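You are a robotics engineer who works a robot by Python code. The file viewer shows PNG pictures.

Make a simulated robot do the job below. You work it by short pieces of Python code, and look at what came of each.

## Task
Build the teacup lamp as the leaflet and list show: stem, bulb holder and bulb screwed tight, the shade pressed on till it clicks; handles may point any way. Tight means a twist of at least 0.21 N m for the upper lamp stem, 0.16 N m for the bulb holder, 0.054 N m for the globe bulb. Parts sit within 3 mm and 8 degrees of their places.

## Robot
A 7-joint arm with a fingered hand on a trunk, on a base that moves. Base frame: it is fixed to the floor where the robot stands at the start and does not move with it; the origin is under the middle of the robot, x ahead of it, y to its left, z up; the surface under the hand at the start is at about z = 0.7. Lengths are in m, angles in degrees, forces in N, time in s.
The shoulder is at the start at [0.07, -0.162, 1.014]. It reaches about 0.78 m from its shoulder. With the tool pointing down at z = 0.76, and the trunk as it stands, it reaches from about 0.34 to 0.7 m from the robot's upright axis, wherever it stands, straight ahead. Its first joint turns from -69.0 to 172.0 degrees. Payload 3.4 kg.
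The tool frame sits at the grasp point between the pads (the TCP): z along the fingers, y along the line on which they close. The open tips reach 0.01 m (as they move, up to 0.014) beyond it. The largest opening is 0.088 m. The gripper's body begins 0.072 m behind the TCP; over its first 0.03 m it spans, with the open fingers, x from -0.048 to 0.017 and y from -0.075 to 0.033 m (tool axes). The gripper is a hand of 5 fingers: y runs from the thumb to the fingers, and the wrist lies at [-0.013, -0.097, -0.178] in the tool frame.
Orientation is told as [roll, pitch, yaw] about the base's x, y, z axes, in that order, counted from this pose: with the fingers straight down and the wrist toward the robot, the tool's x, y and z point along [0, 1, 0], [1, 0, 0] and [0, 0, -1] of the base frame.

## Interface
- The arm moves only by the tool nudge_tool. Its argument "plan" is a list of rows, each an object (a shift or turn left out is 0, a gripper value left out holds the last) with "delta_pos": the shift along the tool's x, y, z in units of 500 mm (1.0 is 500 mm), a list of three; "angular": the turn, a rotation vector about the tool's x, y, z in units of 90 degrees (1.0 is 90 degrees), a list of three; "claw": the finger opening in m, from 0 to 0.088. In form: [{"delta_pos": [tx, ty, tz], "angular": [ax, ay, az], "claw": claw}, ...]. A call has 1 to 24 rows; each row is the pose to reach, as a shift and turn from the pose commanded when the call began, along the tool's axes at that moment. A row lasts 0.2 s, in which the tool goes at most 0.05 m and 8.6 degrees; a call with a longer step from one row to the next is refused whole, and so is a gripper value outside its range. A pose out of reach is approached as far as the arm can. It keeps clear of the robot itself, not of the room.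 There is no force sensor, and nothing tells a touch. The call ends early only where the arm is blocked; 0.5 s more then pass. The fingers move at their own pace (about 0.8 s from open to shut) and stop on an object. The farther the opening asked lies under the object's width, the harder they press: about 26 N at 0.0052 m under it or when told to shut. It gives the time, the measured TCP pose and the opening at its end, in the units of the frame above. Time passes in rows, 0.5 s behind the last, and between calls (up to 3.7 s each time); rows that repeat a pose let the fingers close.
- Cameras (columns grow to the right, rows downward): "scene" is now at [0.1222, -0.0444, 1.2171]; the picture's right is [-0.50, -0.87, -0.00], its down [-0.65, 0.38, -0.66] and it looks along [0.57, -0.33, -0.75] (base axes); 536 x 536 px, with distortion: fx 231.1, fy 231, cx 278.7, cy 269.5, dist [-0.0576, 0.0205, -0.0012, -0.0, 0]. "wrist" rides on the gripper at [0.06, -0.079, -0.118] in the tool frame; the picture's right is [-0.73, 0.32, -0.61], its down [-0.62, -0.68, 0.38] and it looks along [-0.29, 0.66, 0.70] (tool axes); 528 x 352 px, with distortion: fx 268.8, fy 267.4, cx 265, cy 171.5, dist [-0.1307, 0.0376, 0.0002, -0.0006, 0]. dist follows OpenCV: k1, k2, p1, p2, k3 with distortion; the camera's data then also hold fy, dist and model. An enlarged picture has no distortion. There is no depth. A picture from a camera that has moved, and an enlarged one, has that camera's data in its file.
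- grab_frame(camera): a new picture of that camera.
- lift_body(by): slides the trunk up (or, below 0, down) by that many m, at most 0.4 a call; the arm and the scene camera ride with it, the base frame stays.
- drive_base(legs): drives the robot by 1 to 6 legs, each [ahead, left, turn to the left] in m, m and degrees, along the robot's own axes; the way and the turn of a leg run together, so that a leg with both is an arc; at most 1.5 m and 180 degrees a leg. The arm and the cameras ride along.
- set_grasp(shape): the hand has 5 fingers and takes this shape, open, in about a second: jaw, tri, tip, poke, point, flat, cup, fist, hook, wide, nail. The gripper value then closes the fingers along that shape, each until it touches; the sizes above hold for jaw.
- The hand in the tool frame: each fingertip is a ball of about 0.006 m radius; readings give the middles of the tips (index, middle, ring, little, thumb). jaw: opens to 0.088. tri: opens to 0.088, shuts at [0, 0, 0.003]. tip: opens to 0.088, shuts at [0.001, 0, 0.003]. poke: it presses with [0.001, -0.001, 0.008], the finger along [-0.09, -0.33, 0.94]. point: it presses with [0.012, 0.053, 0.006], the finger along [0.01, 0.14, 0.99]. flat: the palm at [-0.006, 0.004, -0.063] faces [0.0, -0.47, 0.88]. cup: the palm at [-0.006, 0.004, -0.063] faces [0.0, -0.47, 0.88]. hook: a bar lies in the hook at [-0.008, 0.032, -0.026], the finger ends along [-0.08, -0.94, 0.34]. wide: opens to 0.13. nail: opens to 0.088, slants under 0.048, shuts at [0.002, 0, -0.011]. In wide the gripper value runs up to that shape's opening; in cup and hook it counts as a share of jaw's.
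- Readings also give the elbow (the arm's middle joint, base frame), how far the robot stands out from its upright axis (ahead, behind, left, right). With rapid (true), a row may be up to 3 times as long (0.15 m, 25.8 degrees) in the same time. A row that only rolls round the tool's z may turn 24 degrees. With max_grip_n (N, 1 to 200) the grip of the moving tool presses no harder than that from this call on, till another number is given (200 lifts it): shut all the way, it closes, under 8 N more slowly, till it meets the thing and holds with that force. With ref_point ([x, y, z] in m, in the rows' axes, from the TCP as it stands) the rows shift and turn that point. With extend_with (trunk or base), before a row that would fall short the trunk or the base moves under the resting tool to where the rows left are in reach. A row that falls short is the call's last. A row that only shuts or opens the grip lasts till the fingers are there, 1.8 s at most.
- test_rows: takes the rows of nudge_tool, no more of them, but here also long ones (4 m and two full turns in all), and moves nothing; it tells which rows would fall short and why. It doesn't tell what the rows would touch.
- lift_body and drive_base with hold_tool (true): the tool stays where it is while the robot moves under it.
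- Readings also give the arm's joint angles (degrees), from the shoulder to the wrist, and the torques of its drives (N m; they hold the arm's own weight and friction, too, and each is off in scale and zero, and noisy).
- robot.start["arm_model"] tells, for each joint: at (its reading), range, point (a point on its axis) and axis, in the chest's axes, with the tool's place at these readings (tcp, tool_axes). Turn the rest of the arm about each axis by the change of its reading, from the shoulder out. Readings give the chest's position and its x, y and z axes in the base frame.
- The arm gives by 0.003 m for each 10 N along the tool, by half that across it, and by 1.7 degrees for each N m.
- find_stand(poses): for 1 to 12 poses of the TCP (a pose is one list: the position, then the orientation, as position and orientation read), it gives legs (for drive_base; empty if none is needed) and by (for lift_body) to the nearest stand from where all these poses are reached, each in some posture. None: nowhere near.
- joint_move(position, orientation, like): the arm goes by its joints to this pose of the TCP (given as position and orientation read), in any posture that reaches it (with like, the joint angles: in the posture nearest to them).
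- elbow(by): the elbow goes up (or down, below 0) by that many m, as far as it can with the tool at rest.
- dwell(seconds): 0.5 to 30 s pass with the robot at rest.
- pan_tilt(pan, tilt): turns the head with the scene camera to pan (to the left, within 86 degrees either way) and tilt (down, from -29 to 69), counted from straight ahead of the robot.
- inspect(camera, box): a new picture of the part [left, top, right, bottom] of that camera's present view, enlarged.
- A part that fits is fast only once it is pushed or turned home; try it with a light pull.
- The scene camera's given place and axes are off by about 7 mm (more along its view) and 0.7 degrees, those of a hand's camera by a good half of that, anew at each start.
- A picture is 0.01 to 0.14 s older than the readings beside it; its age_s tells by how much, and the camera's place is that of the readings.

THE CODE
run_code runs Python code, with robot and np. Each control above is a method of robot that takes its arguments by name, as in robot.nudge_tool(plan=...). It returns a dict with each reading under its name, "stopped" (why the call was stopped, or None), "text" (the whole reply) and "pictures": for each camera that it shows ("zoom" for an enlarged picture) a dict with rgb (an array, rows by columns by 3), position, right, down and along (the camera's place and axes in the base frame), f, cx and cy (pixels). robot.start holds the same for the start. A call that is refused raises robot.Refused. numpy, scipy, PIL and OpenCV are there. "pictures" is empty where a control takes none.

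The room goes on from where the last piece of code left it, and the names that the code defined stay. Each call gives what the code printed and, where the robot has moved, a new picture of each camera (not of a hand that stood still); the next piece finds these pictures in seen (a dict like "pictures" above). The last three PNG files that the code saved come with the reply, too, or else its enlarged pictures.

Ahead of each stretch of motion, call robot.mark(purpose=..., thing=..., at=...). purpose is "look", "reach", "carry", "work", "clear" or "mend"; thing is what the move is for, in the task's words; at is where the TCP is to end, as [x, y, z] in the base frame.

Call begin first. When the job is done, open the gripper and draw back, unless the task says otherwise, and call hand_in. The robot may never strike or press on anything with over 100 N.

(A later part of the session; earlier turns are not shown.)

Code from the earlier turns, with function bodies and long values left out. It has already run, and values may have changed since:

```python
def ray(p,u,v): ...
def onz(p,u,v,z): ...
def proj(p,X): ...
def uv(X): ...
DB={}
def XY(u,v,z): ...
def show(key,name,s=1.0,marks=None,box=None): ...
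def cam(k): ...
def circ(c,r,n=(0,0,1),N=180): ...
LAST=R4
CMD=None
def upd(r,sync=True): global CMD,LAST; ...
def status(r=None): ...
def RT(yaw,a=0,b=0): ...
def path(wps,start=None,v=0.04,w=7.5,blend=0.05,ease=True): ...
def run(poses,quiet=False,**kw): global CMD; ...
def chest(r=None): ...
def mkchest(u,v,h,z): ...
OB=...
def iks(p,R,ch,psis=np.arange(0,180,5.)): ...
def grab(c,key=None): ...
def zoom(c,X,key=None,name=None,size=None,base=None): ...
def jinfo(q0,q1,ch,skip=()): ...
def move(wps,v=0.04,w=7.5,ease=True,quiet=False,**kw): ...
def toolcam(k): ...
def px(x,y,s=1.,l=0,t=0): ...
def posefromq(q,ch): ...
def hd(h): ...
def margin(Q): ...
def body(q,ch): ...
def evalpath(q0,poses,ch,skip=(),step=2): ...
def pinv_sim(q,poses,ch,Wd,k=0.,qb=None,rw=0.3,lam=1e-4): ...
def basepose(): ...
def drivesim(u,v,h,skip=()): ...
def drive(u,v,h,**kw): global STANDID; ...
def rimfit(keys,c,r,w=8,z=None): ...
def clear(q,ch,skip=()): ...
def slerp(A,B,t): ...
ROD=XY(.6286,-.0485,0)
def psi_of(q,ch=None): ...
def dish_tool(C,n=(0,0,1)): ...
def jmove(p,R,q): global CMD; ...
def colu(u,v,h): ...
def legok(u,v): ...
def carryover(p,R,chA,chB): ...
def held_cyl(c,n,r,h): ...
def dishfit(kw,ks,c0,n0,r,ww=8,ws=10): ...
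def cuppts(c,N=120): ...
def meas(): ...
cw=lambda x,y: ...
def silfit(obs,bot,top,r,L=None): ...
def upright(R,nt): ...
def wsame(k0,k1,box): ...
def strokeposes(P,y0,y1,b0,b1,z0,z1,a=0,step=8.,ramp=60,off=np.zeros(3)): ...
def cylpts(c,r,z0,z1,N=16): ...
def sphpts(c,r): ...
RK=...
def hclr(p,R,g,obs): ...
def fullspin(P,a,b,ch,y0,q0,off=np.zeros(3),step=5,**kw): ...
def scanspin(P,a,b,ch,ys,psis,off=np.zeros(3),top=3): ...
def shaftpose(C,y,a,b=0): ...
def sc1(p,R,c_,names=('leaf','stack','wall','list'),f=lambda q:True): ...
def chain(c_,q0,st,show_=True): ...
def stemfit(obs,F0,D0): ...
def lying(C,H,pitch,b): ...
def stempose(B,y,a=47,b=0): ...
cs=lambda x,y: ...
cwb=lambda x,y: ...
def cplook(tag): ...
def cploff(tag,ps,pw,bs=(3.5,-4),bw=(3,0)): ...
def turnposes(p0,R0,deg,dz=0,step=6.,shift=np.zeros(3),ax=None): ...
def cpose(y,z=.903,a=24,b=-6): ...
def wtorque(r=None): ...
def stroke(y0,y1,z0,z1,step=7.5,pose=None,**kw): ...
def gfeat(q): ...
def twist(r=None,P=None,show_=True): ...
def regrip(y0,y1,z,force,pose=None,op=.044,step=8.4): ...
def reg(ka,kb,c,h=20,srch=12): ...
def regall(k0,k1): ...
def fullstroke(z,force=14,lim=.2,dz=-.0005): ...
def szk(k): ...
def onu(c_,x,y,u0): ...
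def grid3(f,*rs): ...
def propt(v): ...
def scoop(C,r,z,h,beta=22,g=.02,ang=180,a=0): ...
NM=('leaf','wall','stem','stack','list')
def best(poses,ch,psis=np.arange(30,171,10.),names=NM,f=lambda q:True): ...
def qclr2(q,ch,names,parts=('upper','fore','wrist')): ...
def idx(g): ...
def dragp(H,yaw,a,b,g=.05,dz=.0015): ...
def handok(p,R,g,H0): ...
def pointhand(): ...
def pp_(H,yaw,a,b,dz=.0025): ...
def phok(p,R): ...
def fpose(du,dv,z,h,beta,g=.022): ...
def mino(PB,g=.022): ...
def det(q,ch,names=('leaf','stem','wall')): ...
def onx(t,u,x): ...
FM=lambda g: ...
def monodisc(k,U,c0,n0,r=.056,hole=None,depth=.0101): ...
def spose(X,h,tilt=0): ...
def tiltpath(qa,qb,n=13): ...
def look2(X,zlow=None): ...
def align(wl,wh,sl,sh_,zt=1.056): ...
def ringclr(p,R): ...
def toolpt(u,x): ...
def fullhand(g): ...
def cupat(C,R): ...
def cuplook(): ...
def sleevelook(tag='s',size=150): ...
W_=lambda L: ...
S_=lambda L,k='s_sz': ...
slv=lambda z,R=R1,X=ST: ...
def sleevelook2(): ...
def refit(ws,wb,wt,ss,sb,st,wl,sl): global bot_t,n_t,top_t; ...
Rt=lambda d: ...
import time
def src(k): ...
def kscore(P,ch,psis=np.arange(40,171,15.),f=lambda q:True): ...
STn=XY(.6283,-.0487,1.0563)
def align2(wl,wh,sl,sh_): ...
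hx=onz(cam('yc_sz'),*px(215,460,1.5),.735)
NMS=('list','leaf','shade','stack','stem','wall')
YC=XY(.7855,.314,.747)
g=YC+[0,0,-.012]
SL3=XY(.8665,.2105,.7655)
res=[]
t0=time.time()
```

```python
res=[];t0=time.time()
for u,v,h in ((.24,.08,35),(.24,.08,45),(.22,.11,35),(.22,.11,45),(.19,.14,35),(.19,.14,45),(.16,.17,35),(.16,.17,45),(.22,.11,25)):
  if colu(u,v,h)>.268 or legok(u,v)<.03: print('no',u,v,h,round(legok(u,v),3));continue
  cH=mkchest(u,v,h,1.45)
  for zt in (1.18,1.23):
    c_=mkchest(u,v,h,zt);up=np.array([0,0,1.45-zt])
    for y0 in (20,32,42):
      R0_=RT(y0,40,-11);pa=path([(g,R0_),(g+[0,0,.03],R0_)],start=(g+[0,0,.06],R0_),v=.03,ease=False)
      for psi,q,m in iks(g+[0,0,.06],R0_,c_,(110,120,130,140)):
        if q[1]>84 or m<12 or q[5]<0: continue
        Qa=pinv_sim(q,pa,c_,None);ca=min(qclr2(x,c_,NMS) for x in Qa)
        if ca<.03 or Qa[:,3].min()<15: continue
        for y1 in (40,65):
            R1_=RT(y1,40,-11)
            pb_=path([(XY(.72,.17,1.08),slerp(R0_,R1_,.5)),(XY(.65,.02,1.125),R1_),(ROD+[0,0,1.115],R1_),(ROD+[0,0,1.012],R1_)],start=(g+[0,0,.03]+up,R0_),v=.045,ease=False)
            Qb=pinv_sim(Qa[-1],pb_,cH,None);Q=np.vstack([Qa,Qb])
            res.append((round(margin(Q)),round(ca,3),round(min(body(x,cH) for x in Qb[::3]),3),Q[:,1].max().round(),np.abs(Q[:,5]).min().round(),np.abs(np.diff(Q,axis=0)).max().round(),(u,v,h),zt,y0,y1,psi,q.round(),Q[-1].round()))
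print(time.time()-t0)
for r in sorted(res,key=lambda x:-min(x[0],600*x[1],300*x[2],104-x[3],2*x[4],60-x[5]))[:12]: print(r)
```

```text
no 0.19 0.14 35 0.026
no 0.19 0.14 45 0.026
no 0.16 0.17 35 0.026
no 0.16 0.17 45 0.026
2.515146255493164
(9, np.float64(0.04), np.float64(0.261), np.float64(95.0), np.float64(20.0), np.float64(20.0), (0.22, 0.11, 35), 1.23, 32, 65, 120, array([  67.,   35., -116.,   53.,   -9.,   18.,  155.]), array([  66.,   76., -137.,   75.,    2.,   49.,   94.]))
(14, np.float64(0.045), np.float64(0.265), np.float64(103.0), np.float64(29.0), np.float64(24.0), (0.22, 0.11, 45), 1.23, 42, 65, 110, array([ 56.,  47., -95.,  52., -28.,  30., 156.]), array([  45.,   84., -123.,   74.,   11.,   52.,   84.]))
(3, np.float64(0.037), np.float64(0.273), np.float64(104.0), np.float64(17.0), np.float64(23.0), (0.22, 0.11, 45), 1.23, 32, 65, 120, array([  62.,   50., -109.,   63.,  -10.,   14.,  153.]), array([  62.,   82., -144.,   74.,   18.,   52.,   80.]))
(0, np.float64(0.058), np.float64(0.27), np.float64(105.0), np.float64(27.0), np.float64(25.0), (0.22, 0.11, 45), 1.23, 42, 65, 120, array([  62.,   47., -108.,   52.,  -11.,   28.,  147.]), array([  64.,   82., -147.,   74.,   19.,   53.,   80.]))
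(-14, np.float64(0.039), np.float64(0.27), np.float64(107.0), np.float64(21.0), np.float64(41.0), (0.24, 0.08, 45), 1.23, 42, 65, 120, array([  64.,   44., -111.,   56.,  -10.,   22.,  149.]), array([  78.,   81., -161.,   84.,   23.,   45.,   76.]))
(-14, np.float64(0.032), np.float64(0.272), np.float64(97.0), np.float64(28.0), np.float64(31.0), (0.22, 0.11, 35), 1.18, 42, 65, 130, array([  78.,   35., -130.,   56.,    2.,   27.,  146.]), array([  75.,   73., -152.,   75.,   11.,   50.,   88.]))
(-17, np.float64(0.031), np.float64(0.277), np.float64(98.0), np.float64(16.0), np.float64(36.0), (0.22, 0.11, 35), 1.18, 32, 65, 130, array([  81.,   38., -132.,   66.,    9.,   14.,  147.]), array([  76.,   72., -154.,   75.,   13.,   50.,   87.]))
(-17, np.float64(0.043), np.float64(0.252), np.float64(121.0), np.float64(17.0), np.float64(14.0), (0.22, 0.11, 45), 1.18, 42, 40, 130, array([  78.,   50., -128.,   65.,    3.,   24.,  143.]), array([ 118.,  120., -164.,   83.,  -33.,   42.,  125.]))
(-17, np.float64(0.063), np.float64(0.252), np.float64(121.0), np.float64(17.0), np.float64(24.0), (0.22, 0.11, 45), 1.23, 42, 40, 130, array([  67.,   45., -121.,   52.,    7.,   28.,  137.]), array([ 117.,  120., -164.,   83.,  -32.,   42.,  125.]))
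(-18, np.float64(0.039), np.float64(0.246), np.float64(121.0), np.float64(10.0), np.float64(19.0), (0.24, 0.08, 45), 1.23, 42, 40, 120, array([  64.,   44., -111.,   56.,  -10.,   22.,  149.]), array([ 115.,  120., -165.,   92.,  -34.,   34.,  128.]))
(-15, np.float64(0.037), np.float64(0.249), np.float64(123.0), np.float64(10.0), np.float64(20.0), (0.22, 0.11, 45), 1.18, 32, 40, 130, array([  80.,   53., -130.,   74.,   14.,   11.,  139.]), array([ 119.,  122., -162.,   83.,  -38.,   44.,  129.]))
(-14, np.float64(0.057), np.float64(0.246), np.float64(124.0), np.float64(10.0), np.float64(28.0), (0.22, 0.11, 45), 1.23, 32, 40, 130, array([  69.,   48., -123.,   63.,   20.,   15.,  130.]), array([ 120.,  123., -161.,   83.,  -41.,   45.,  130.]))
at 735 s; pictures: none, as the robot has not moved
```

```python
S1=(.22,.11,45);Z1=1.23;c1_=mkchest(*S1,Z1);ch=chest();q0=np.array(LAST['joint angles'])
YG=36;Rg=RT(YG,40,-11);gp=YC+[0,0,-.012]-.0015*hd(YG)-.001*hd(YG+90)
pe=gp+XY(-.03,-.03,.17);pj,Rj=carryover(pe,Rg,c1_,ch);print(uv(pj))
for psi,q,m in iks(pj,Rj,ch,(105,112,120)):
    if q[1]>88: continue
    o={}
    for s in np.linspace(0,1,21):
        p,R=posefromq(q0+(q-q0)*s,ch)
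        for k,v in hclr(p,R,.03,{k:OB[k] for k in ('list','stack','leaf','stem')}).items(): o[k]=round(min(o.get(k,9),v),3)
    ps_=path([(gp+[0,0,.05],Rg),(gp,Rg)],start=(pe,Rg));Qa=pinv_sim(q,ps_,c1_,None)
    print(psi,q.round(),jinfo(q0,q,ch),o,'\n    ',Qa[-1].round(),round(psi_of(Qa[-1])),margin(Qa).round(),np.abs(Qa[:,5]).min().round(),[round(qclr2(x,c1_,NMS),3) for x in Qa[::2]],det(Qa[-1],c1_,NMS))
```

```text
[ 0.5865 -0.2717  1.1267]
105 [ 64.  70. -92.  92. 105. -22.  30.] (np.float64(0.108), np.float64(0.989), np.float64(0.308), (0.015, 'stack', 'tips')) {'list': 0.047, 'stack': 0.011, 'leaf': 0.145, 'stem': 0.044, 'wall': 0.306, 'floor': 0.233} 
     [ 40.  37. -65.  36. 132. -33. -23.] 88 32.0 21.0 [np.float64(0.056), np.float64(0.021), np.float64(0.013), np.float64(0.016)] {'st-up': 16, 'st-fo': 22}
105 [  64.   70.  -92.   92.  -75.   22. -150.] (np.float64(0.195), np.float64(0.989), np.float64(0.547), (0.021, 'stack', 'tips')) {'list': 0.047, 'stack': 0.022, 'leaf': 0.094, 'stem': 0.067, 'wall': 0.216, 'floor': 0.233} 
     [  40.   37.  -65.   36.  -48.   34. -203.] 158 -31.0 21.0 [np.float64(0.056), np.float64(0.021), np.float64(0.013), np.float64(0.016)] {'st-up': 16, 'st-fo': 22}
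112 [  77.   69. -109.   92.  115.  -17.   25.] (np.float64(0.136), np.float64(0.989), np.float64(0.354), (0.018, 'stack', 'tips')) {'list': 0.047, 'stack': 0.008, 'leaf': 0.146, 'stem': 0.025, 'wall': 0.31, 'floor': 0.233} 
     [ 42.  38. -73.  36. 141. -32. -26.] 95 23.0 16.0 [np.float64(0.074), np.float64(0.037), np.float64(0.018), np.float64(0.021)] {'st-up': 21, 'st-fo': 26}
112 [  77.   69. -109.   92.  -65.   17. -155.] (np.float64(0.204), np.float64(0.989), np.float64(0.534), (0.015, 'stack', 'tips')) {'list': 0.047, 'stack': 0.015, 'leaf': 0.103, 'stem': 0.058, 'wall': 0.219, 'floor': 0.233} 
     [  42.   38.  -73.   36.  -39.   32. -206.] 158 -34.0 16.0 [np.float64(0.074), np.float64(0.037), np.float64(0.018), np.float64(0.02)] {'st-up': 20, 'st-fo': 26}
120 [  89.   66. -127.   92.  134.  -12.   11.] (np.float64(0.167), np.float64(0.989), np.float64(0.412), (0.012, 'stem', 'tips')) {'list': 0.047, 'stack': 0.005, 'leaf': 0.146, 'stem': 0.011, 'wall': 0.322, 'floor': 0.233} 
     [ 45.  38. -83.  36. 153. -30. -31.] 102 11.0 12.0 [np.float64(0.09), np.float64(0.052), np.float64(0.027), np.float64(0.027)] {'st-up': 27, 'st-fo': 32}
120 [  89.   66. -127.   92.  -46.   12. -169.] (np.float64(0.206), np.float64(0.989), np.float64(0.511), (0.008, 'stack', 'tips')) {'list': 0.047, 'stack': 0.008, 'leaf': 0.119, 'stem': 0.043, 'wall': 0.226, 'floor': 0.233} 
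     [  45.   38.  -83.   36.  -27.   30. -211.] 158 -39.0 12.0 [np.float64(0.09), np.float64(0.052), np.float64(0.027), np.float64(0.027)] {'st-up': 27, 'st-fo': 32}
at 735 s; pictures: none, as the robot has not moved
```

```python
out=[]
for S1,Z1 in (((.22,.11,45),1.23),((.22,.11,52),1.22),((.22,.11,58),1.21)):
 c1_=mkchest(*S1,Z1);cT1=mkchest(*S1,1.45)
 for YG in (30,38):
  Rg=RT(YG,40,-11);gp=YC+[0,0,-.012]-.0015*hd(YG)-.001*hd(YG+90)
  for psi,q,m in iks(gp,Rg,c1_,(112,120,128)):
    if q[1]>85 or q[5]<0: continue
    pe=gp+XY(-.02,-.0,1.115-.735-(1.45-Z1))
    Qb=pinv_sim(q,path([(gp+[0,0,.05],Rg),(pe,Rg)],start=(gp,Rg)),c1_,None)
    print(S1,YG,psi,q.round(),'->',Qb[-1].round(),round(psi_of(Qb[-1])),'m',margin(Qb).round(),'q6',np.abs(Qb[:,5]).min().round(),'clr',round(min(qclr2(x,c1_,NMS) for x in np.vstack([q,Qb])),3),'step',np.abs(np.diff(Qb,axis=0)).max().round())
```

```text
(0.22, 0.11, 45) 30 112 [ 48.  42. -94.  45. -13.  20. 147.] -> [  94.   58. -139.   90.  -15.    2.  171.] 130 m 1.0 q6 2.0 clr 0.032 step 11.0
(0.22, 0.11, 45) 30 120 [  52.   41. -104.   45.    4.   19.  138.] -> [  95.   57. -140.   90.    2.    2.  154.] 130 m 7.0 q6 2.0 clr 0.042 step 10.0
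(0.22, 0.11, 45) 30 128 [  55.   40. -114.   45.   20.   20.  128.] -> [  95.   57. -141.   90.   18.    2.  139.] 130 m 6.0 q6 2.0 clr 0.051 step 10.0
(0.22, 0.11, 45) 38 112 [ 49.  37. -94.  32. -14.  33. 142.] -> [  88.   59. -128.   84.  -26.   13.  174.] 125 m -2.0 q6 13.0 clr 0.039 step 11.0
(0.22, 0.11, 45) 38 120 [  51.   36. -103.   32.   -2.   33.  138.] -> [  91.   57. -134.   84.  -13.   12.  162.] 128 m 10.0 q6 12.0 clr 0.046 step 11.0
(0.22, 0.11, 45) 38 128 [  54.   36. -112.   32.    9.   33.  133.] -> [  93.   56. -139.   84.    0.   12.  151.] 130 m 8.0 q6 12.0 clr 0.053 step 11.0
(0.22, 0.11, 52) 30 112 [ 41.  53. -84.  54. -18.  16. 151.] -> [  96.   68. -141.   93.  -24.    2.  178.] 130 m -6.0 q6 2.0 clr 0.028 step 17.0
(0.22, 0.11, 52) 30 120 [ 46.  53. -96.  54.   3.  16. 137.] -> [  97.   68. -142.   93.   -1.    1.  155.] 130 m 5.0 q6 1.0 clr 0.04 step 15.0
(0.22, 0.11, 52) 30 128 [  52.   52. -107.   54.   23.   17.  123.] -> [  98.   68. -143.   93.   19.    1.  136.] 130 m 4.0 q6 1.0 clr 0.052 step 13.0
(0.22, 0.11, 52) 38 112 [ 43.  49. -85.  45. -17.  28. 145.] -> [  83.   71. -121.   87.  -39.   14.  182.] 125 m -10.0 q6 14.0 clr 0.033 step 11.0
(0.22, 0.11, 52) 38 120 [ 47.  49. -96.  45.  -4.  27. 138.] -> [  90.   69. -132.   87.  -21.   12.  167.] 125 m 5.0 q6 12.0 clr 0.044 step 12.0
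(0.22, 0.11, 52) 38 128 [  51.   49. -106.   45.   10.   28.  130.] -> [  95.   67. -139.   87.   -5.   11.  153.] 128 m 8.0 q6 11.0 clr 0.055 step 12.0
(0.22, 0.11, 58) 30 112 [ 30.  60. -71.  61. -23.  15. 154.] -> [ 100.   78. -144.   95.  -43.    2.  194.] 110 m -22.0 q6 2.0 clr 0.025 step 23.0
(0.22, 0.11, 58) 30 120 [ 37.  61. -84.  61.   1.  14. 137.] -> [ 102.   77. -147.   95.  -11.    2.  163.] 110 m -0.0 q6 2.0 clr 0.039 step 20.0
(0.22, 0.11, 58) 30 128 [ 45.  61. -98.  61.  24.  15. 120.] -> [ 104.   77. -149.   95.   13.    2.  139.] 110 m -2.0 q6 2.0 clr 0.053 step 17.0
(0.22, 0.11, 58) 38 112 [ 33.  58. -73.  53. -21.  26. 147.] -> [  65.   80. -100.   90.  -49.   16.  188.] 125 m -16.0 q6 16.0 clr 0.03 step 11.0
(0.22, 0.11, 58) 38 120 [ 39.  59. -86.  53.  -6.  25. 138.] -> [  81.   79. -120.   90.  -36.   14.  178.] 125 m -6.0 q6 14.0 clr 0.043 step 12.0
(0.22, 0.11, 58) 38 128 [ 45.  59. -98.  53.   9.  25. 129.] -> [  94.   77. -136.   90.  -18.   12.  163.] 125 m 9.0 q6 12.0 clr 0.056 step 13.0
at 735 s; pictures: none, as the robot has not moved
```

```python
S1,Z1=(.22,.11,48),1.22;c1_=mkchest(*S1,Z1);YG=38
Rg=RT(YG,40,-11);gp=YC+[0,0,-.012]-.0015*hd(YG)-.001*hd(YG+90)
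qg=[q for psi,q,m in iks(gp,Rg,c1_,(127,)) if q[1]<85 and q[5]>0][0]
pe=gp+XY(-.02,0,1.115-.735-(1.45-Z1))
qtr=pinv_sim(qg,path([(gp+[0,0,.05],Rg),(pe,Rg)],start=(gp,Rg)),c1_,None)[-1];pj,Rj=posefromq(qtr,ch);print(qg.round(),qtr.round(),uv(pj))
for X in (None,XY(.57,-.18,1.02),XY(.56,-.21,1.06),XY(.55,-.24,1.08)):
    qa=q0 if X is None else pinv_sim(q0,path([(X,CMD[1])]),ch,None)[-1]
    o={};P_=[]
    for s in np.linspace(0,1,21):
        p,R=posefromq(qa+(qtr-qa)*s,ch);P_.append(uv(p).round(2).tolist())
        for k,v in hclr(p,R,.03,{k:OB[k] for k in ('list','stack','leaf','stem')}).items(): o[k]=round(min(o.get(k,9),v),3)
    print(qa.round(),jinfo(qa,qtr,ch),o,P_[::4])
a=uv(basepose()[0])
for s in np.linspace(0,1,9):
    c_=mkchest(a[0]+(S1[0]-a[0])*s,a[1]+(S1[1]-a[1])*s,20+(S1[2]-20)*s,1.4515);print(uv(posefromq(qtr,c_)[0]).round(3),sorted((float(x[0]),k,x[1]) for k,x in clear(qtr,c_).items())[:2])
for z in (1.38,1.3,Z1): c_=mkchest(*S1,z);print(z,sorted((float(x[0]),k,x[1]) for k,x in clear(qtr,c_).items())[:3])
```

```text
[  54.   43. -109.   41.    8.   29.  133.] [  94.   61. -139.   85.   -3.   12.  153.] [ 0.605  -0.279   1.1167]
[ 16.  16. -11.  66.  62. -50. 119.] (np.float64(0.182), np.float64(0.989), np.float64(0.431), (0.009, 'stack', 'tips')) {'list': 0.047, 'stack': 0.003, 'leaf': 0.135, 'stem': 0.03, 'wall': 0.251, 'floor': 0.233} [[0.59, -0.12, 0.99], [0.66, -0.08, 1.07], [0.68, -0.07, 1.14], [0.68, -0.09, 1.16], [0.66, -0.16, 1.15], [0.61, -0.28, 1.12]]
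[  7.  23.  -7.  81.  64. -55. 123.] (np.float64(0.17), np.float64(1.02), np.float64(0.386), (0.044, 'stem', 'tips')) {'list': 0.066, 'stack': 0.05, 'leaf': 0.156, 'stem': 0.046, 'wall': 0.282, 'floor': 0.263} [[0.57, -0.18, 1.02], [0.62, -0.11, 1.08], [0.65, -0.08, 1.12], [0.65, -0.1, 1.15], [0.64, -0.17, 1.14], [0.61, -0.28, 1.12]]
[  2.  29.  -3.  92.  66. -60. 129.] (np.float64(0.163), np.float64(1.06), np.float64(0.363), (0.063, 'stem', 'tips')) {'list': 0.102, 'stack': 0.084, 'leaf': 0.178, 'stem': 0.063, 'wall': 0.295, 'floor': 0.303} [[0.56, -0.21, 1.06], [0.61, -0.13, 1.1], [0.63, -0.09, 1.13], [0.63, -0.1, 1.15], [0.63, -0.16, 1.14], [0.61, -0.28, 1.12]]
[ -2.  33.   1.  97.  70. -62. 130.] (np.float64(0.169), np.float64(1.08), np.float64(0.356), (0.076, 'stem', 'tips')) {'list': 0.126, 'stack': 0.102, 'leaf': 0.184, 'stem': 0.076, 'wall': 0.301, 'floor': 0.323} [[0.55, -0.24, 1.08], [0.6, -0.15, 1.11], [0.62, -0.11, 1.13], [0.63, -0.11, 1.14], [0.62, -0.17, 1.14], [0.61, -0.28, 1.12]]
[ 0.604 -0.277  1.116] [(0.194, 'leaf', 'tips'), (0.2, 'stack', 'tips')]
[ 0.632 -0.203  1.116] [(0.146, 'stem', 'tips'), (0.149, 'stack', 'tips')]
[ 0.657 -0.129  1.116] [(0.09, 'stem', 'tips'), (0.118, 'stack', 'tips')]
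[ 0.681 -0.055  1.116] [(0.064, 'stem', 'tips'), (0.113, 'stack', 'tips')]
[0.702 0.019 1.116] [(0.096, 'stem', 'tips'), (0.125, 'stack', 'tips')]
[0.721 0.093 1.116] [(0.143, 'stem', 'wrist'), (0.158, 'stack', 'tips')]
[0.738 0.167 1.116] [(0.178, 'wall', 'palm2'), (0.186, 'stem', 'wrist')]
[0.752 0.24  1.116] [(0.16, 'wall', 'palm2'), (0.236, 'stem', 'fore')]
[0.765 0.312 1.116] [(0.145, 'wall', 'palm2'), (0.285, 'stem', 'fore')]
1.38 [(0.145, 'wall', 'palm2'), (0.233, 'stem', 'fore'), (0.246, 'shade', 'tips')]
1.3 [(0.145, 'wall', 'palm2'), (0.176, 'stem', 'fore'), (0.18, 'shade', 'tips')]
1.22 [(0.113, 'stem', 'upper'), (0.117, 'shade', 'tips'), (0.121, 'ycup', 'tips')]
at 735 s; pictures: none, as the robot has not moved
```

```python
robot.mark(purpose='reach',thing='yellow cup',at=[float(x) for x in gp])
move([(XY(.572,-.175,1.012),CMD[1],.04,.03),(XY(.555,-.225,1.07),CMD[1],.076,.04)],quiet=True)
qa=np.array(LAST['joint angles']);o={}
for s in np.linspace(0,1,21):
    p,R=posefromq(qa+(qtr-qa)*s,chest())
    for k,v in hclr(p,R,.076,{k:OB[k] for k in ('list','stack','leaf','stem')}).items(): o[k]=round(min(o.get(k,9),v),3)
print(o);assert min(o.values())>.035
jmove(pj,Rj,qtr)
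c,l=drivesim(*S1);assert c>.04 and l>.03
drive(*S1)
upd(robot.lift_body(by=Z1-LAST['chest position'][2]));status()
grab('wrist','gc_w');grab('scene','gc_s');zoom('wrist',YC,'gc_wz',base=DB['gc_w'],size=130)
show('gc_wz','a.png',1.5,marks=proj(cam('gc_wz'),circ(YC,.0274,N=24)))
```

```text
{'list': 0.106, 'stack': 0.081, 'leaf': 0.17, 'stem': 0.066, 'wall': 0.285, 'floor': 0.303}
t 741.3 stop None pos [ 0.4798 -0.4633  1.1165] uv [ 0.606  -0.2787  1.1165] ori [40.2, 11.1, -9.4] grip 0.0759 tri
  q [94.5, 60.5, -139.5, 85.9, -0.6, 11.1, 151.4] tq [9.57, -1.0, 3.62, -0.87, 0.17, -0.04, -0.06] elbow uv [ 0.3938 -0.5136  1.4443] base [-0.0394, -0.1982, 0.7] chest z 1.4529
  meas-cmd mm [ 1.  -0.  -0.2] deg [ 0.12  0.04 -0.15]
drive clearance (0.065, 'stem', 'tips') legs 0.033
t 744.2 stop None pos [0.8289 0.0475 1.1158] uv [0.7666 0.3188 1.1158] ori [40.3, 11.3, 18.7] grip 0.0759 tri
  q [94.5, 60.5, -139.5, 86.2, -0.6, 10.9, 151.4] tq [9.34, 0.17, 3.83, -0.93, 0.16, 0.08, -0.07] elbow uv [0.6948 0.013  1.4432] base [0.2461, 0.0399, 28.6] chest z 1.4516
  meas-cmd mm [0. 0. 0.] deg [0. 0. 0.]
  base uv [0.2194 0.1195 0.    ] 47.900000000000006
t 747.4 stop None pos [0.8272 0.0486 0.8856] uv [0.7646 0.3193 0.8856] ori [40.3, 11.2, 18.7] grip 0.0759 tri
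  q [94.3, 60.5, -139.3, 86.2, -0.6, 10.8, 151.3] tq [9.05, -0.22, 3.7, -1.07, 0.14, -0.04, -0.06] elbow uv [0.6925 0.0113 1.2136] base [0.2462, 0.0399, 28.6] chest z 1.222
  meas-cmd mm [0. 0. 0.] deg [0. 0. 0.]
at 747 s; pictures: scene, wrist, a.png
```

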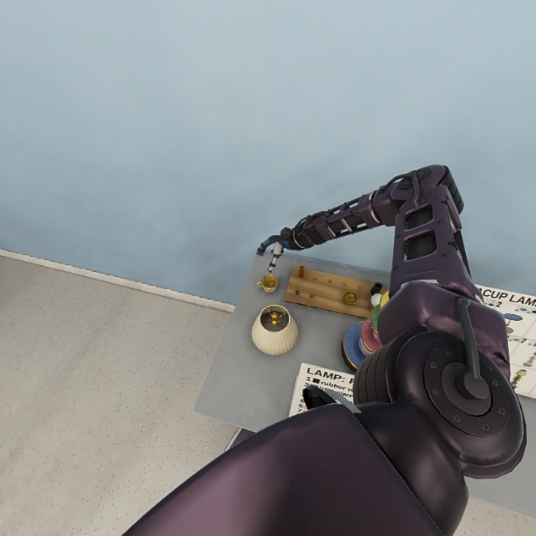

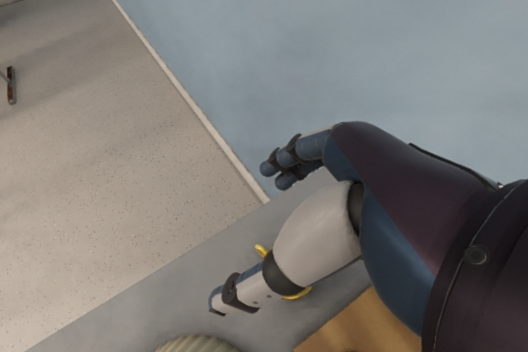

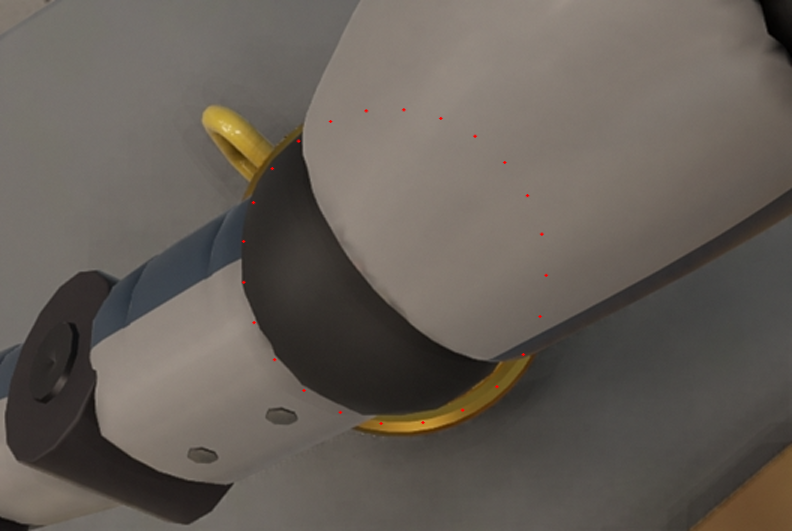

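```python
ch=chest();q0=np.array(LAST['joint angles'])
w=[(gp+[0,0,.075]-.004*hd(YG+90),Rg,None,.035),(gp+[0,0,.038]-.004*hd(YG+90),Rg,None,.02)]
Q=pinv_sim(q0,path(w+[(gp,Rg)]),ch,None)
for q in Q[::2].tolist()+[Q[-1]]: q=np.array(q);print(q.round(),round(qclr2(q,ch,NMS),3),det(q,ch,NMS),{k:round(v,3) for k,v in hclr(*posefromq(q,ch),.076,{'shade':OB['shade'],'sl3':OB['sl3']}).items()})
assert min(qclr2(q,ch,NMS) for q in Q)>.035
move(w)
grab('wrist','gc_w');grab('scene','gc_s');zoom('wrist',YC,'gc_wz',base=DB['gc_w'],size=200);zoom('scene',YC,'gc_sz',base=DB['gc_s'],size=60)
c_,r_=rimfit(['gc_wz'],YC,.0274,w=14,z=.747);c2_,r2_=rimfit(['gc_sz'],YC,.0274,w=12,z=.747)
show('gc_wz','a.png',1.5,marks=proj(cam('gc_wz'),circ(c_,r_,N=24)));show('gc_sz','b.png',1.2,marks=proj(cam('gc_sz'),circ(c2_,r2_,N=24)))
```

```text
[  91.   60. -137.   84.   -0.   12.  150.] 0.112 {} {'shade': 0.101, 'sl3': 0.133, 'wall': 0.125, 'floor': 0.147}
[  76.   58. -124.   72.    3.   16.  143.] 0.082 {} {'shade': 0.08, 'sl3': 0.089, 'wall': 0.111, 'floor': 0.099}
[  65.   53. -116.   61.    6.   21.  137.] 0.063 {} {'shade': 0.071, 'sl3': 0.059, 'wall': 0.105, 'floor': 0.057}
[  56.   46. -111.   47.    9.   26.  132.] 0.058 {} {'shade': 0.057, 'sl3': 0.033, 'wall': 0.107, 'floor': 0.014}
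[  54.   44. -110.   43.    9.   28.  131.] 0.053 {} {'shade': 0.053, 'sl3': 0.029, 'wall': 0.108, 'floor': 0.004}
t 749.1 stop None pos [0.8458 0.0289 0.7721] uv [0.7887 0.3068 0.7721] ori [39.9, 11.0, 18.8] grip 0.0759 tri
  q [61.6, 51.2, -114.8, 56.4, 7.2, 22.6, 134.7] tq [9.57, 5.02, 3.01, -0.69, 0.33, 0.03, -0.05] elbow uv [0.6764 0.0475 1.1101] base [0.2462, 0.0399, 28.6] chest z 1.2221
  meas-cmd mm [ 0.5 -2.6 -0.9] deg [-0.09 -0.03  0.12]
{'gc_wz': 29} [0.7841 0.3132 0.747 ] 0.0279 0.00061
{'gc_sz': 10} [0.7856 0.3154 0.747 ] 0.0274 0.00036
at 749 s; pictures: scene, wrist, a.png, b.png
```

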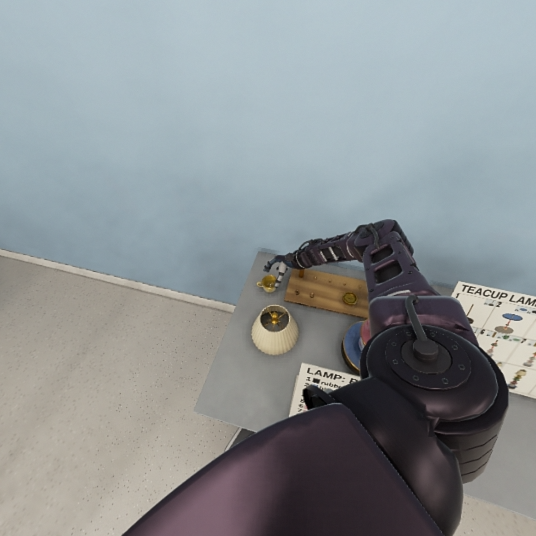

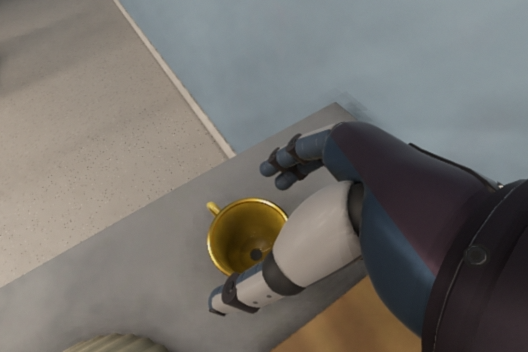

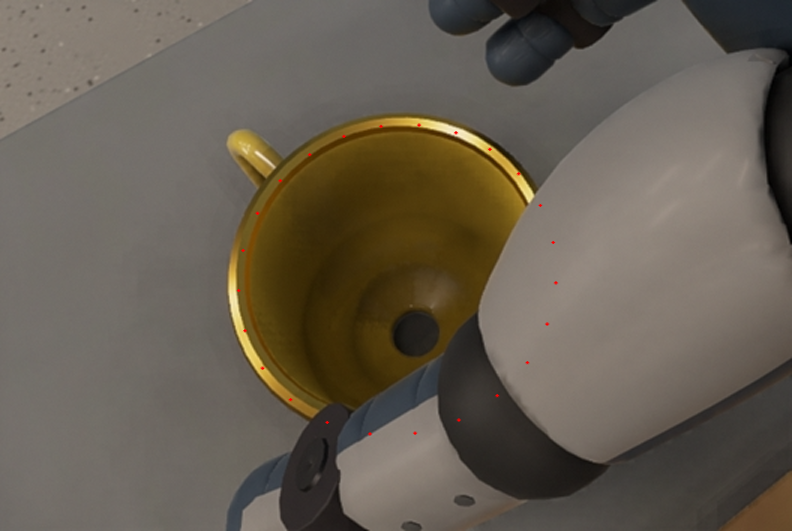

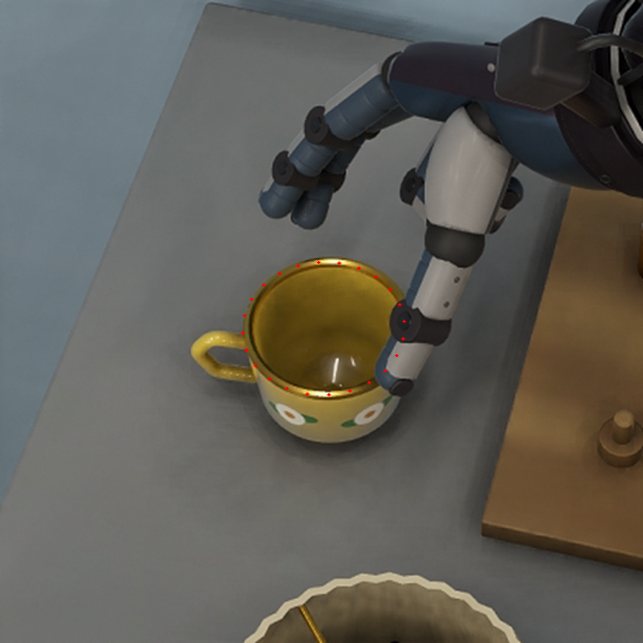

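```python
YC=XY(.7846,.3138,.747);gp=YC+[0,0,-.012]-.0015*hd(YG)-.0005*hd(YG+90)
off=(meas()[0]-CMD[0])*[1,1,0]
move([(gp-off*.7+[0,0,.014]-.002*hd(YG+90),Rg,None,.012),(gp-off*.7,Rg,None,.008)],quiet=True)
grab('wrist','gc_w');zoom('wrist',YC,'gc_wz',base=DB['gc_w'],size=230)
c_,r_=rimfit(['gc_wz'],YC,.0274,w=14,z=.747)
pm,Rm=meas();print('TCP-cup mm along y,x',(pm-c_)@hd(YG)*1000,(pm-c_)@hd(YG+90)*1000,(pm-c_)[2]*1000)
show('gc_wz','a.png',1.5,marks=proj(cam('gc_wz'),circ(c_,r_,N=24)))
zoom('scene',YC,'gc_sz',size=60);show('gc_sz','b.png',1.2)
```

```text
{'gc_wz': 34} [0.7843 0.3125 0.747 ] 0.0276 0.00064
TCP-cup mm along y,x 1.0594351436587837 -1.00916066354953 -11.800000000000033
at 751 s; pictures: scene, wrist, a.png, b.png
```

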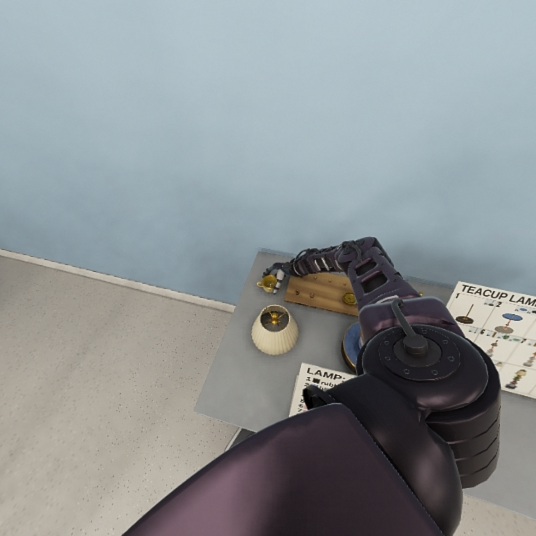

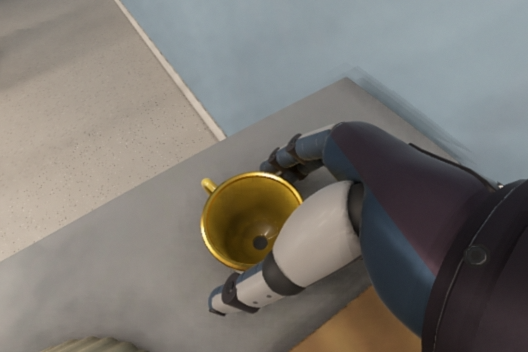

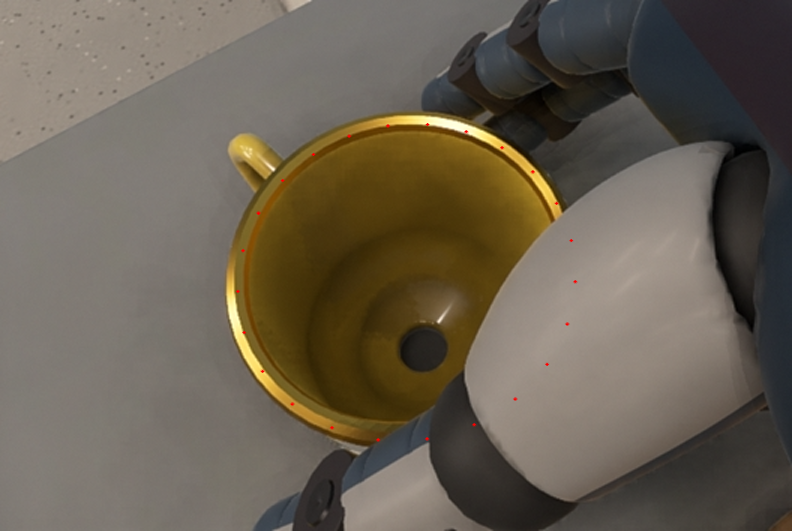

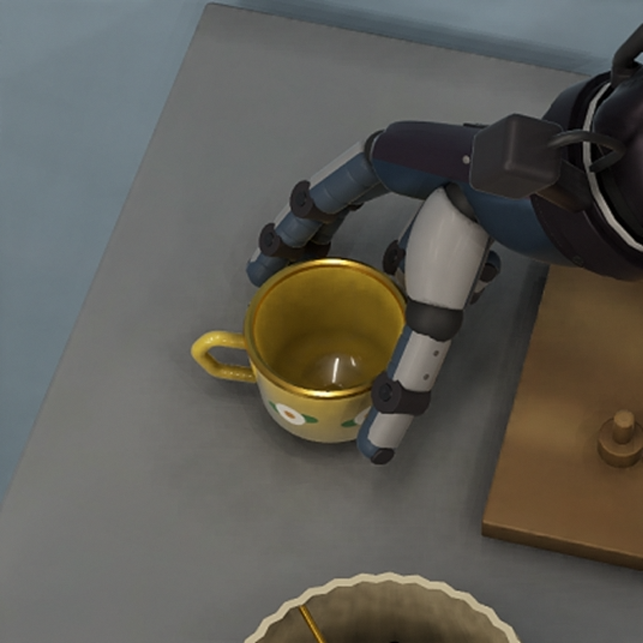

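```python
gp2=CMD[0]-.002*hd(YG)
run([(gp2,Rg,None),(gp2,Rg,None),(gp2,Rg,0.0)],max_grip_n=6,quiet=True);print(np.array(LAST['fingertips'])[[0,1,4]],LAST['grip_width'])
assert LAST['grip_width']>.04
OB.pop('ycup',None)
robot.mark(purpose='carry',thing='yellow cup',at=[float(x) for x in ROD+[0,0,1.012]])
ct,nt=dish_tool(YC);HELD=held_cyl(ct,nt,.03,.048)
move([(CMD[0]+[0,0,.04],Rg,0.0,.015)],quiet=True)
grab('wrist','gc_w');grab('scene','gc_s');zoom('wrist',CMD[0]+[0,0,.012],'gc_wz',base=DB['gc_w'],size=230);zoom('scene',CMD[0],'gc_sz',base=DB['gc_s'],size=60)
ct,nt=dishfit('gc_wz','gc_sz',ct,nt,.0274,ww=14);print(np.array(LAST['fingertips'])[[0,1,4]])
```

```text
[[ 0.0068  0.0292  0.0045]
 [-0.0077  0.0305  0.0028]
 [-0.0002 -0.0326  0.0027]] 0.0507
dish [0.7828 0.3126 0.7883] normal uv [0.005 0.072 0.997] [24, 11] 0.00027 tool [ 0.0089 -0.0015 -0.0109] [ 0.674 -0.143 -0.725]
[[ 0.0082  0.0281  0.0032]
 [-0.0077  0.0305  0.0028]
 [-0.0002 -0.0326  0.0027]]
at 754 s; pictures: scene, wrist, a.png, b.png
```

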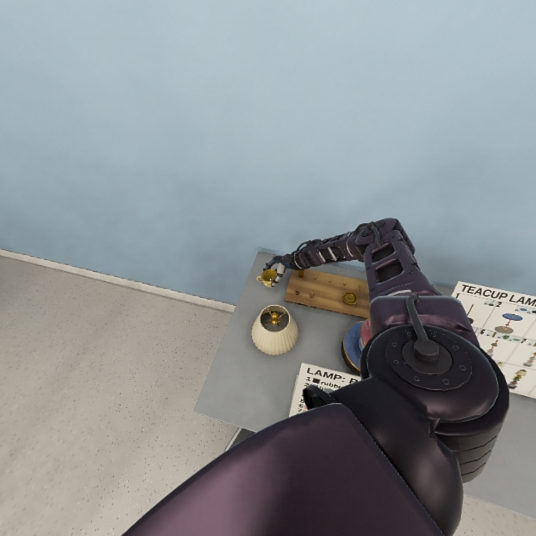

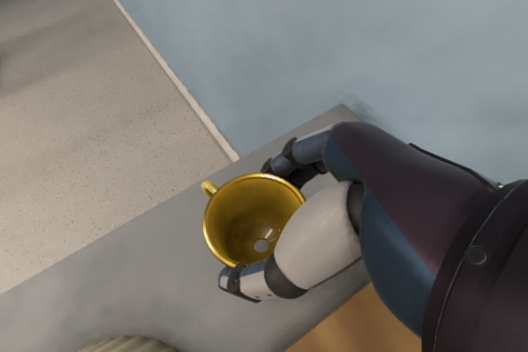

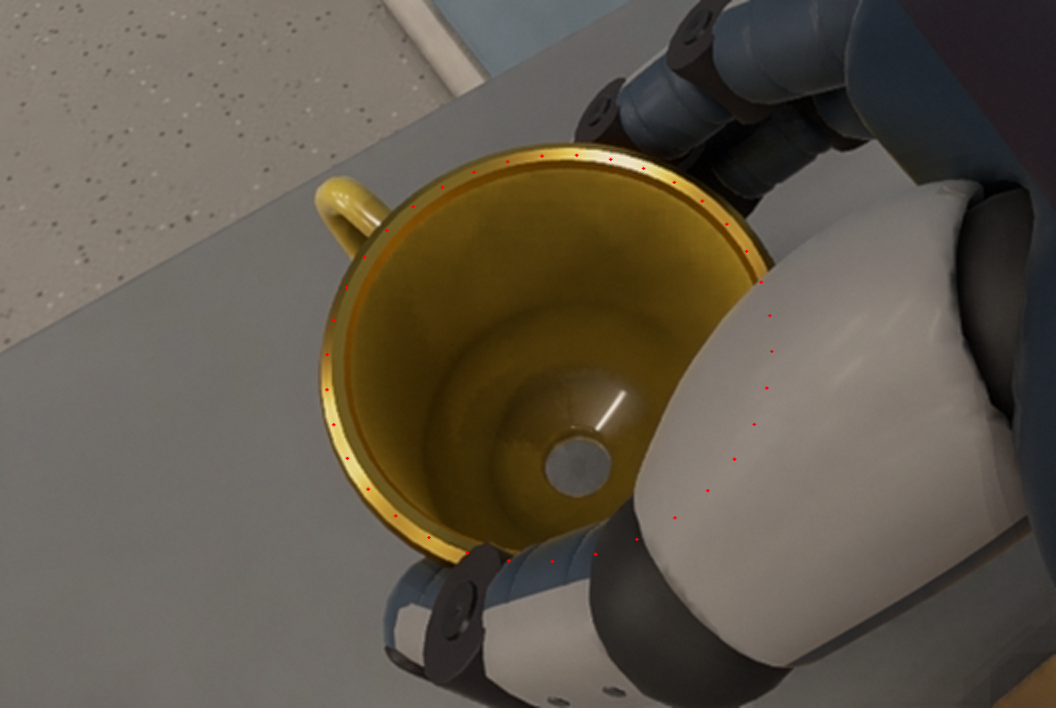

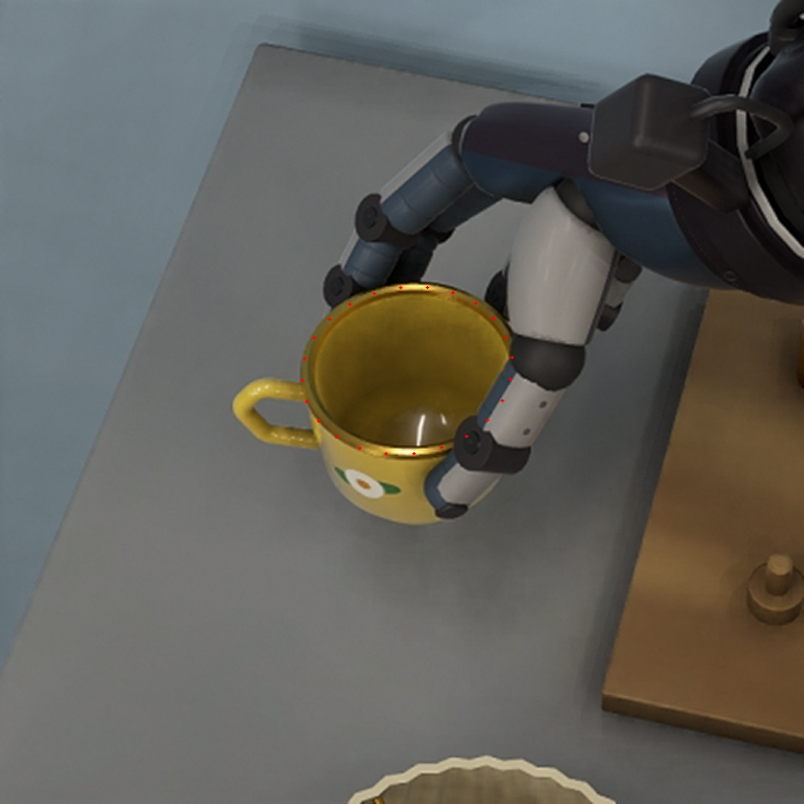

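```python
tc=toolcam('gc_wz');o,d=ray(tc,*cw(578,466));d=d/np.linalg.norm(d)
ts=np.linspace(.1,.25,1500);P_=o+ts[:,None]*d;ht=P_[np.abs((ct-P_)@nt-.0455).argmin()];n2=(ct-ht)/np.linalg.norm(ct-ht);print(ht,uv(Rg@n2),uv(Rg@nt))
nt=(n2*2+nt)/np.linalg.norm(n2*2+nt);HELD=held_cyl(ct,nt,.03,.048)
ch=chest();q0=np.array(LAST['joint angles']);cU=(np.r_[ch[0][:2],1.45],ch[1]);sU=posefromq(q0,cU);print(uv(sU[0]))
OB['ycup']=np.vstack([circ(ROD+[0,0,1.024],.029,N=32),circ(ROD+[0,0,1.005],.026,N=24)])
for S2 in ((.24,-.02,30),(.2,0,30),(.16,0.02,30),(.2,.02,40),(.16,-.02,40),(.08,-.1,30),(.2,.04,20)):
    c2=mkchest(*S2,1.45)
    for y1 in (30,50,70):
        R1=upright(RT(y1,40,-11),nt);pt=STn+[0,0,.035]-R1@ht
        pj,Rj=carryover(pt,R1,c2,cU)
        Q,m,w,e=evalpath(q0,path([(sU[0]+[0,0,.05],slerp(sU[1],Rj,.3)),(pj,Rj)],start=sU),cU,('ycup',),3)
        Q2=pinv_sim(Q[-1],path([(pt-[0,0,.115],R1)],start=(pt,R1)),c2,None);QQ=np.vstack([Q,Q2])
        print(S2,y1,uv(pj).round(2),'m',margin(QQ).round(),'q2',QQ[:,1].max().round(),'q6',np.abs(QQ[:,5]).min().round(),'step',np.abs(np.diff(QQ,axis=0)).max().round(),Q[-1].round(),w[:2])
    for zt in (1.25,):
        c3=mkchest(*S2,zt)
        print('      sleeve',[(y,)+best([(SL3-[0,0,.007],RT(y,22,-4)),(SL3+[0,0,.05],RT(y,22,-4))],c3,names=NMS+('ycup',))[:3] for y in (-10,10,30,50)])
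```

```text
[-0.0207  0.0036  0.0233] [0.0521 0.0604 0.9968] [0.0073 0.0692 0.9976]
[0.7813 0.3131 1.0023]
(0.24, -0.02, 30) 30 [0.6  0.21 1.12] m -44.0 q2 88.0 q6 1.0 step 72.0 [ 140.   87. -191.  124.  -11.   -2.  132.] (0.129, 'wall')
(0.24, -0.02, 30) 50 [0.6  0.21 1.12] m 0.0 q2 83.0 q6 18.0 step 16.0 [ 101.   83. -147.  115.  -32.   20.  145.] (0.128, 'wall')
(0.24, -0.02, 30) 70 [0.6  0.21 1.12] m 10.0 q2 75.0 q6 22.0 step 10.0 [  94.   75. -137.  105.  -30.   38.  134.] (0.114, 'wall')
      sleeve [(-10, -99), (10, -99), (30, -99), (50, -99)]
(0.2, 0, 30) 30 [0.64 0.2  1.12] m -11.0 q2 91.0 q6 8.0 step 34.0 [ 114.   91. -158.  115.  -45.   10.  166.] (0.129, 'wall')
(0.2, 0, 30) 50 [0.64 0.2  1.12] m 10.0 q2 83.0 q6 22.0 step 12.0 [  95.   83. -137.  104.  -27.   29.  140.] (0.128, 'wall')
(0.2, 0, 30) 70 [0.64 0.2  1.12] m 14.0 q2 74.0 q6 22.0 step 9.0 [  91.   74. -133.   94.  -26.   47.  130.] (0.11, 'wall')
      sleeve [(-10, -99), (10, -99), (30, -99), (50, -99)]
(0.16, 0.02, 30) 30 [0.69 0.2  1.12] m 8.0 q2 88.0 q6 16.0 step 20.0 [  97.   88. -139.  105.  -25.   18.  148.] (0.129, 'wall')
(0.16, 0.02, 30) 50 [0.69 0.2  1.12] m 15.0 q2 80.0 q6 22.0 step 10.0 [  90.   80. -132.   93.  -21.   38.  135.] (0.128, 'wall')
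(0.16, 0.02, 30) 70 [0.69 0.2  1.12] m 18.0 q2 71.0 q6 22.0 step 8.0 [  87.   71. -129.   81.  -22.   56.  125.] (0.101, 'wall')
      sleeve [(-10, -99), (10, -99), (30, -99), (50, -99)]
(0.2, 0.02, 40) 30 [0.66 0.11 1.12] m -50.0 q2 107.0 q6 9.0 step 30.0 [  73.  105. -123.  115.  -10.   14.  129.] (0.126, 'stem')
(0.2, 0.02, 40) 50 [0.66 0.11 1.12] m 2.0 q2 100.0 q6 21.0 step 27.0 [  84.  100. -127.  105.  -28.   35.  135.] (0.128, 'wall')
(0.2, 0.02, 40) 70 [0.66 0.11 1.12] m 14.0 q2 92.0 q6 22.0 step 13.0 [  87.   92. -129.   95.  -30.   51.  128.] (0.119, 'wall')
      sleeve [(-10, np.float64(18.0), 130, np.float64(0.032)), (10, -99), (30, -99), (50, -99)]
(0.16, -0.02, 40) 30 [0.69 0.15 1.12] m -71.0 q2 106.0 q6 10.0 step 43.0 [  84.   98. -128.  110.  -26.   13.  150.] (0.129, 'wall')
(0.16, -0.02, 40) 50 [0.69 0.15 1.12] m 14.0 q2 91.0 q6 21.0 step 15.0 [  89.   91. -130.   98.  -24.   34.  138.] (0.128, 'wall')
(0.16, -0.02, 40) 70 [0.69 0.15 1.12] m 18.0 q2 81.0 q6 22.0 step 9.0 [  88.   81. -129.   87.  -23.   51.  127.] (0.113, 'wall')
      sleeve [(-10, -99), (10, -99), (30, -99), (50, -99)]
(0.08, -0.1, 30) 30 [0.73 0.33 1.12] m 14.0 q2 62.0 q6 14.0 step 11.0 [  91.   62. -133.   90.   -4.   14.  144.] (0.129, 'wall')
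(0.08, -0.1, 30) 50 [0.73 0.33 1.12] m 20.0 q2 55.0 q6 22.0 step 9.0 [  86.   55. -127.   73.   -9.   39.  138.] (0.115, 'wall')
(0.08, -0.1, 30) 70 [0.73 0.33 1.12] m 4.0 q2 52.0 q6 22.0 step 18.0 [  81.   45. -124.   52.  -11.   63.  128.] (0.084, 'wall')
      sleeve [(-10, -99), (10, -99), (30, -99), (50, -99)]
(0.2, 0.04, 20) 30 [0.64 0.24 1.12] m 3.0 q2 79.0 q6 14.0 step 16.0 [ 100.   79. -144.  110.  -20.   14.  143.] (0.128, 'wall')
(0.2, 0.04, 20) 50 [0.64 0.24 1.12] m 12.0 q2 72.0 q6 22.0 step 10.0 [  92.   72. -135.   98.  -22.   35.  135.] (0.128, 'wall')
(0.2, 0.04, 20) 70 [0.64 0.24 1.12] m 16.0 q2 63.0 q6 22.0 step 8.0 [  89.   63. -131.   88.  -24.   52.  127.] (0.098, 'wall')
      sleeve [(-10, -99), (10, -99), (30, -99), (50, -99)]
at 754 s; pictures: none, as the robot has not moved
```

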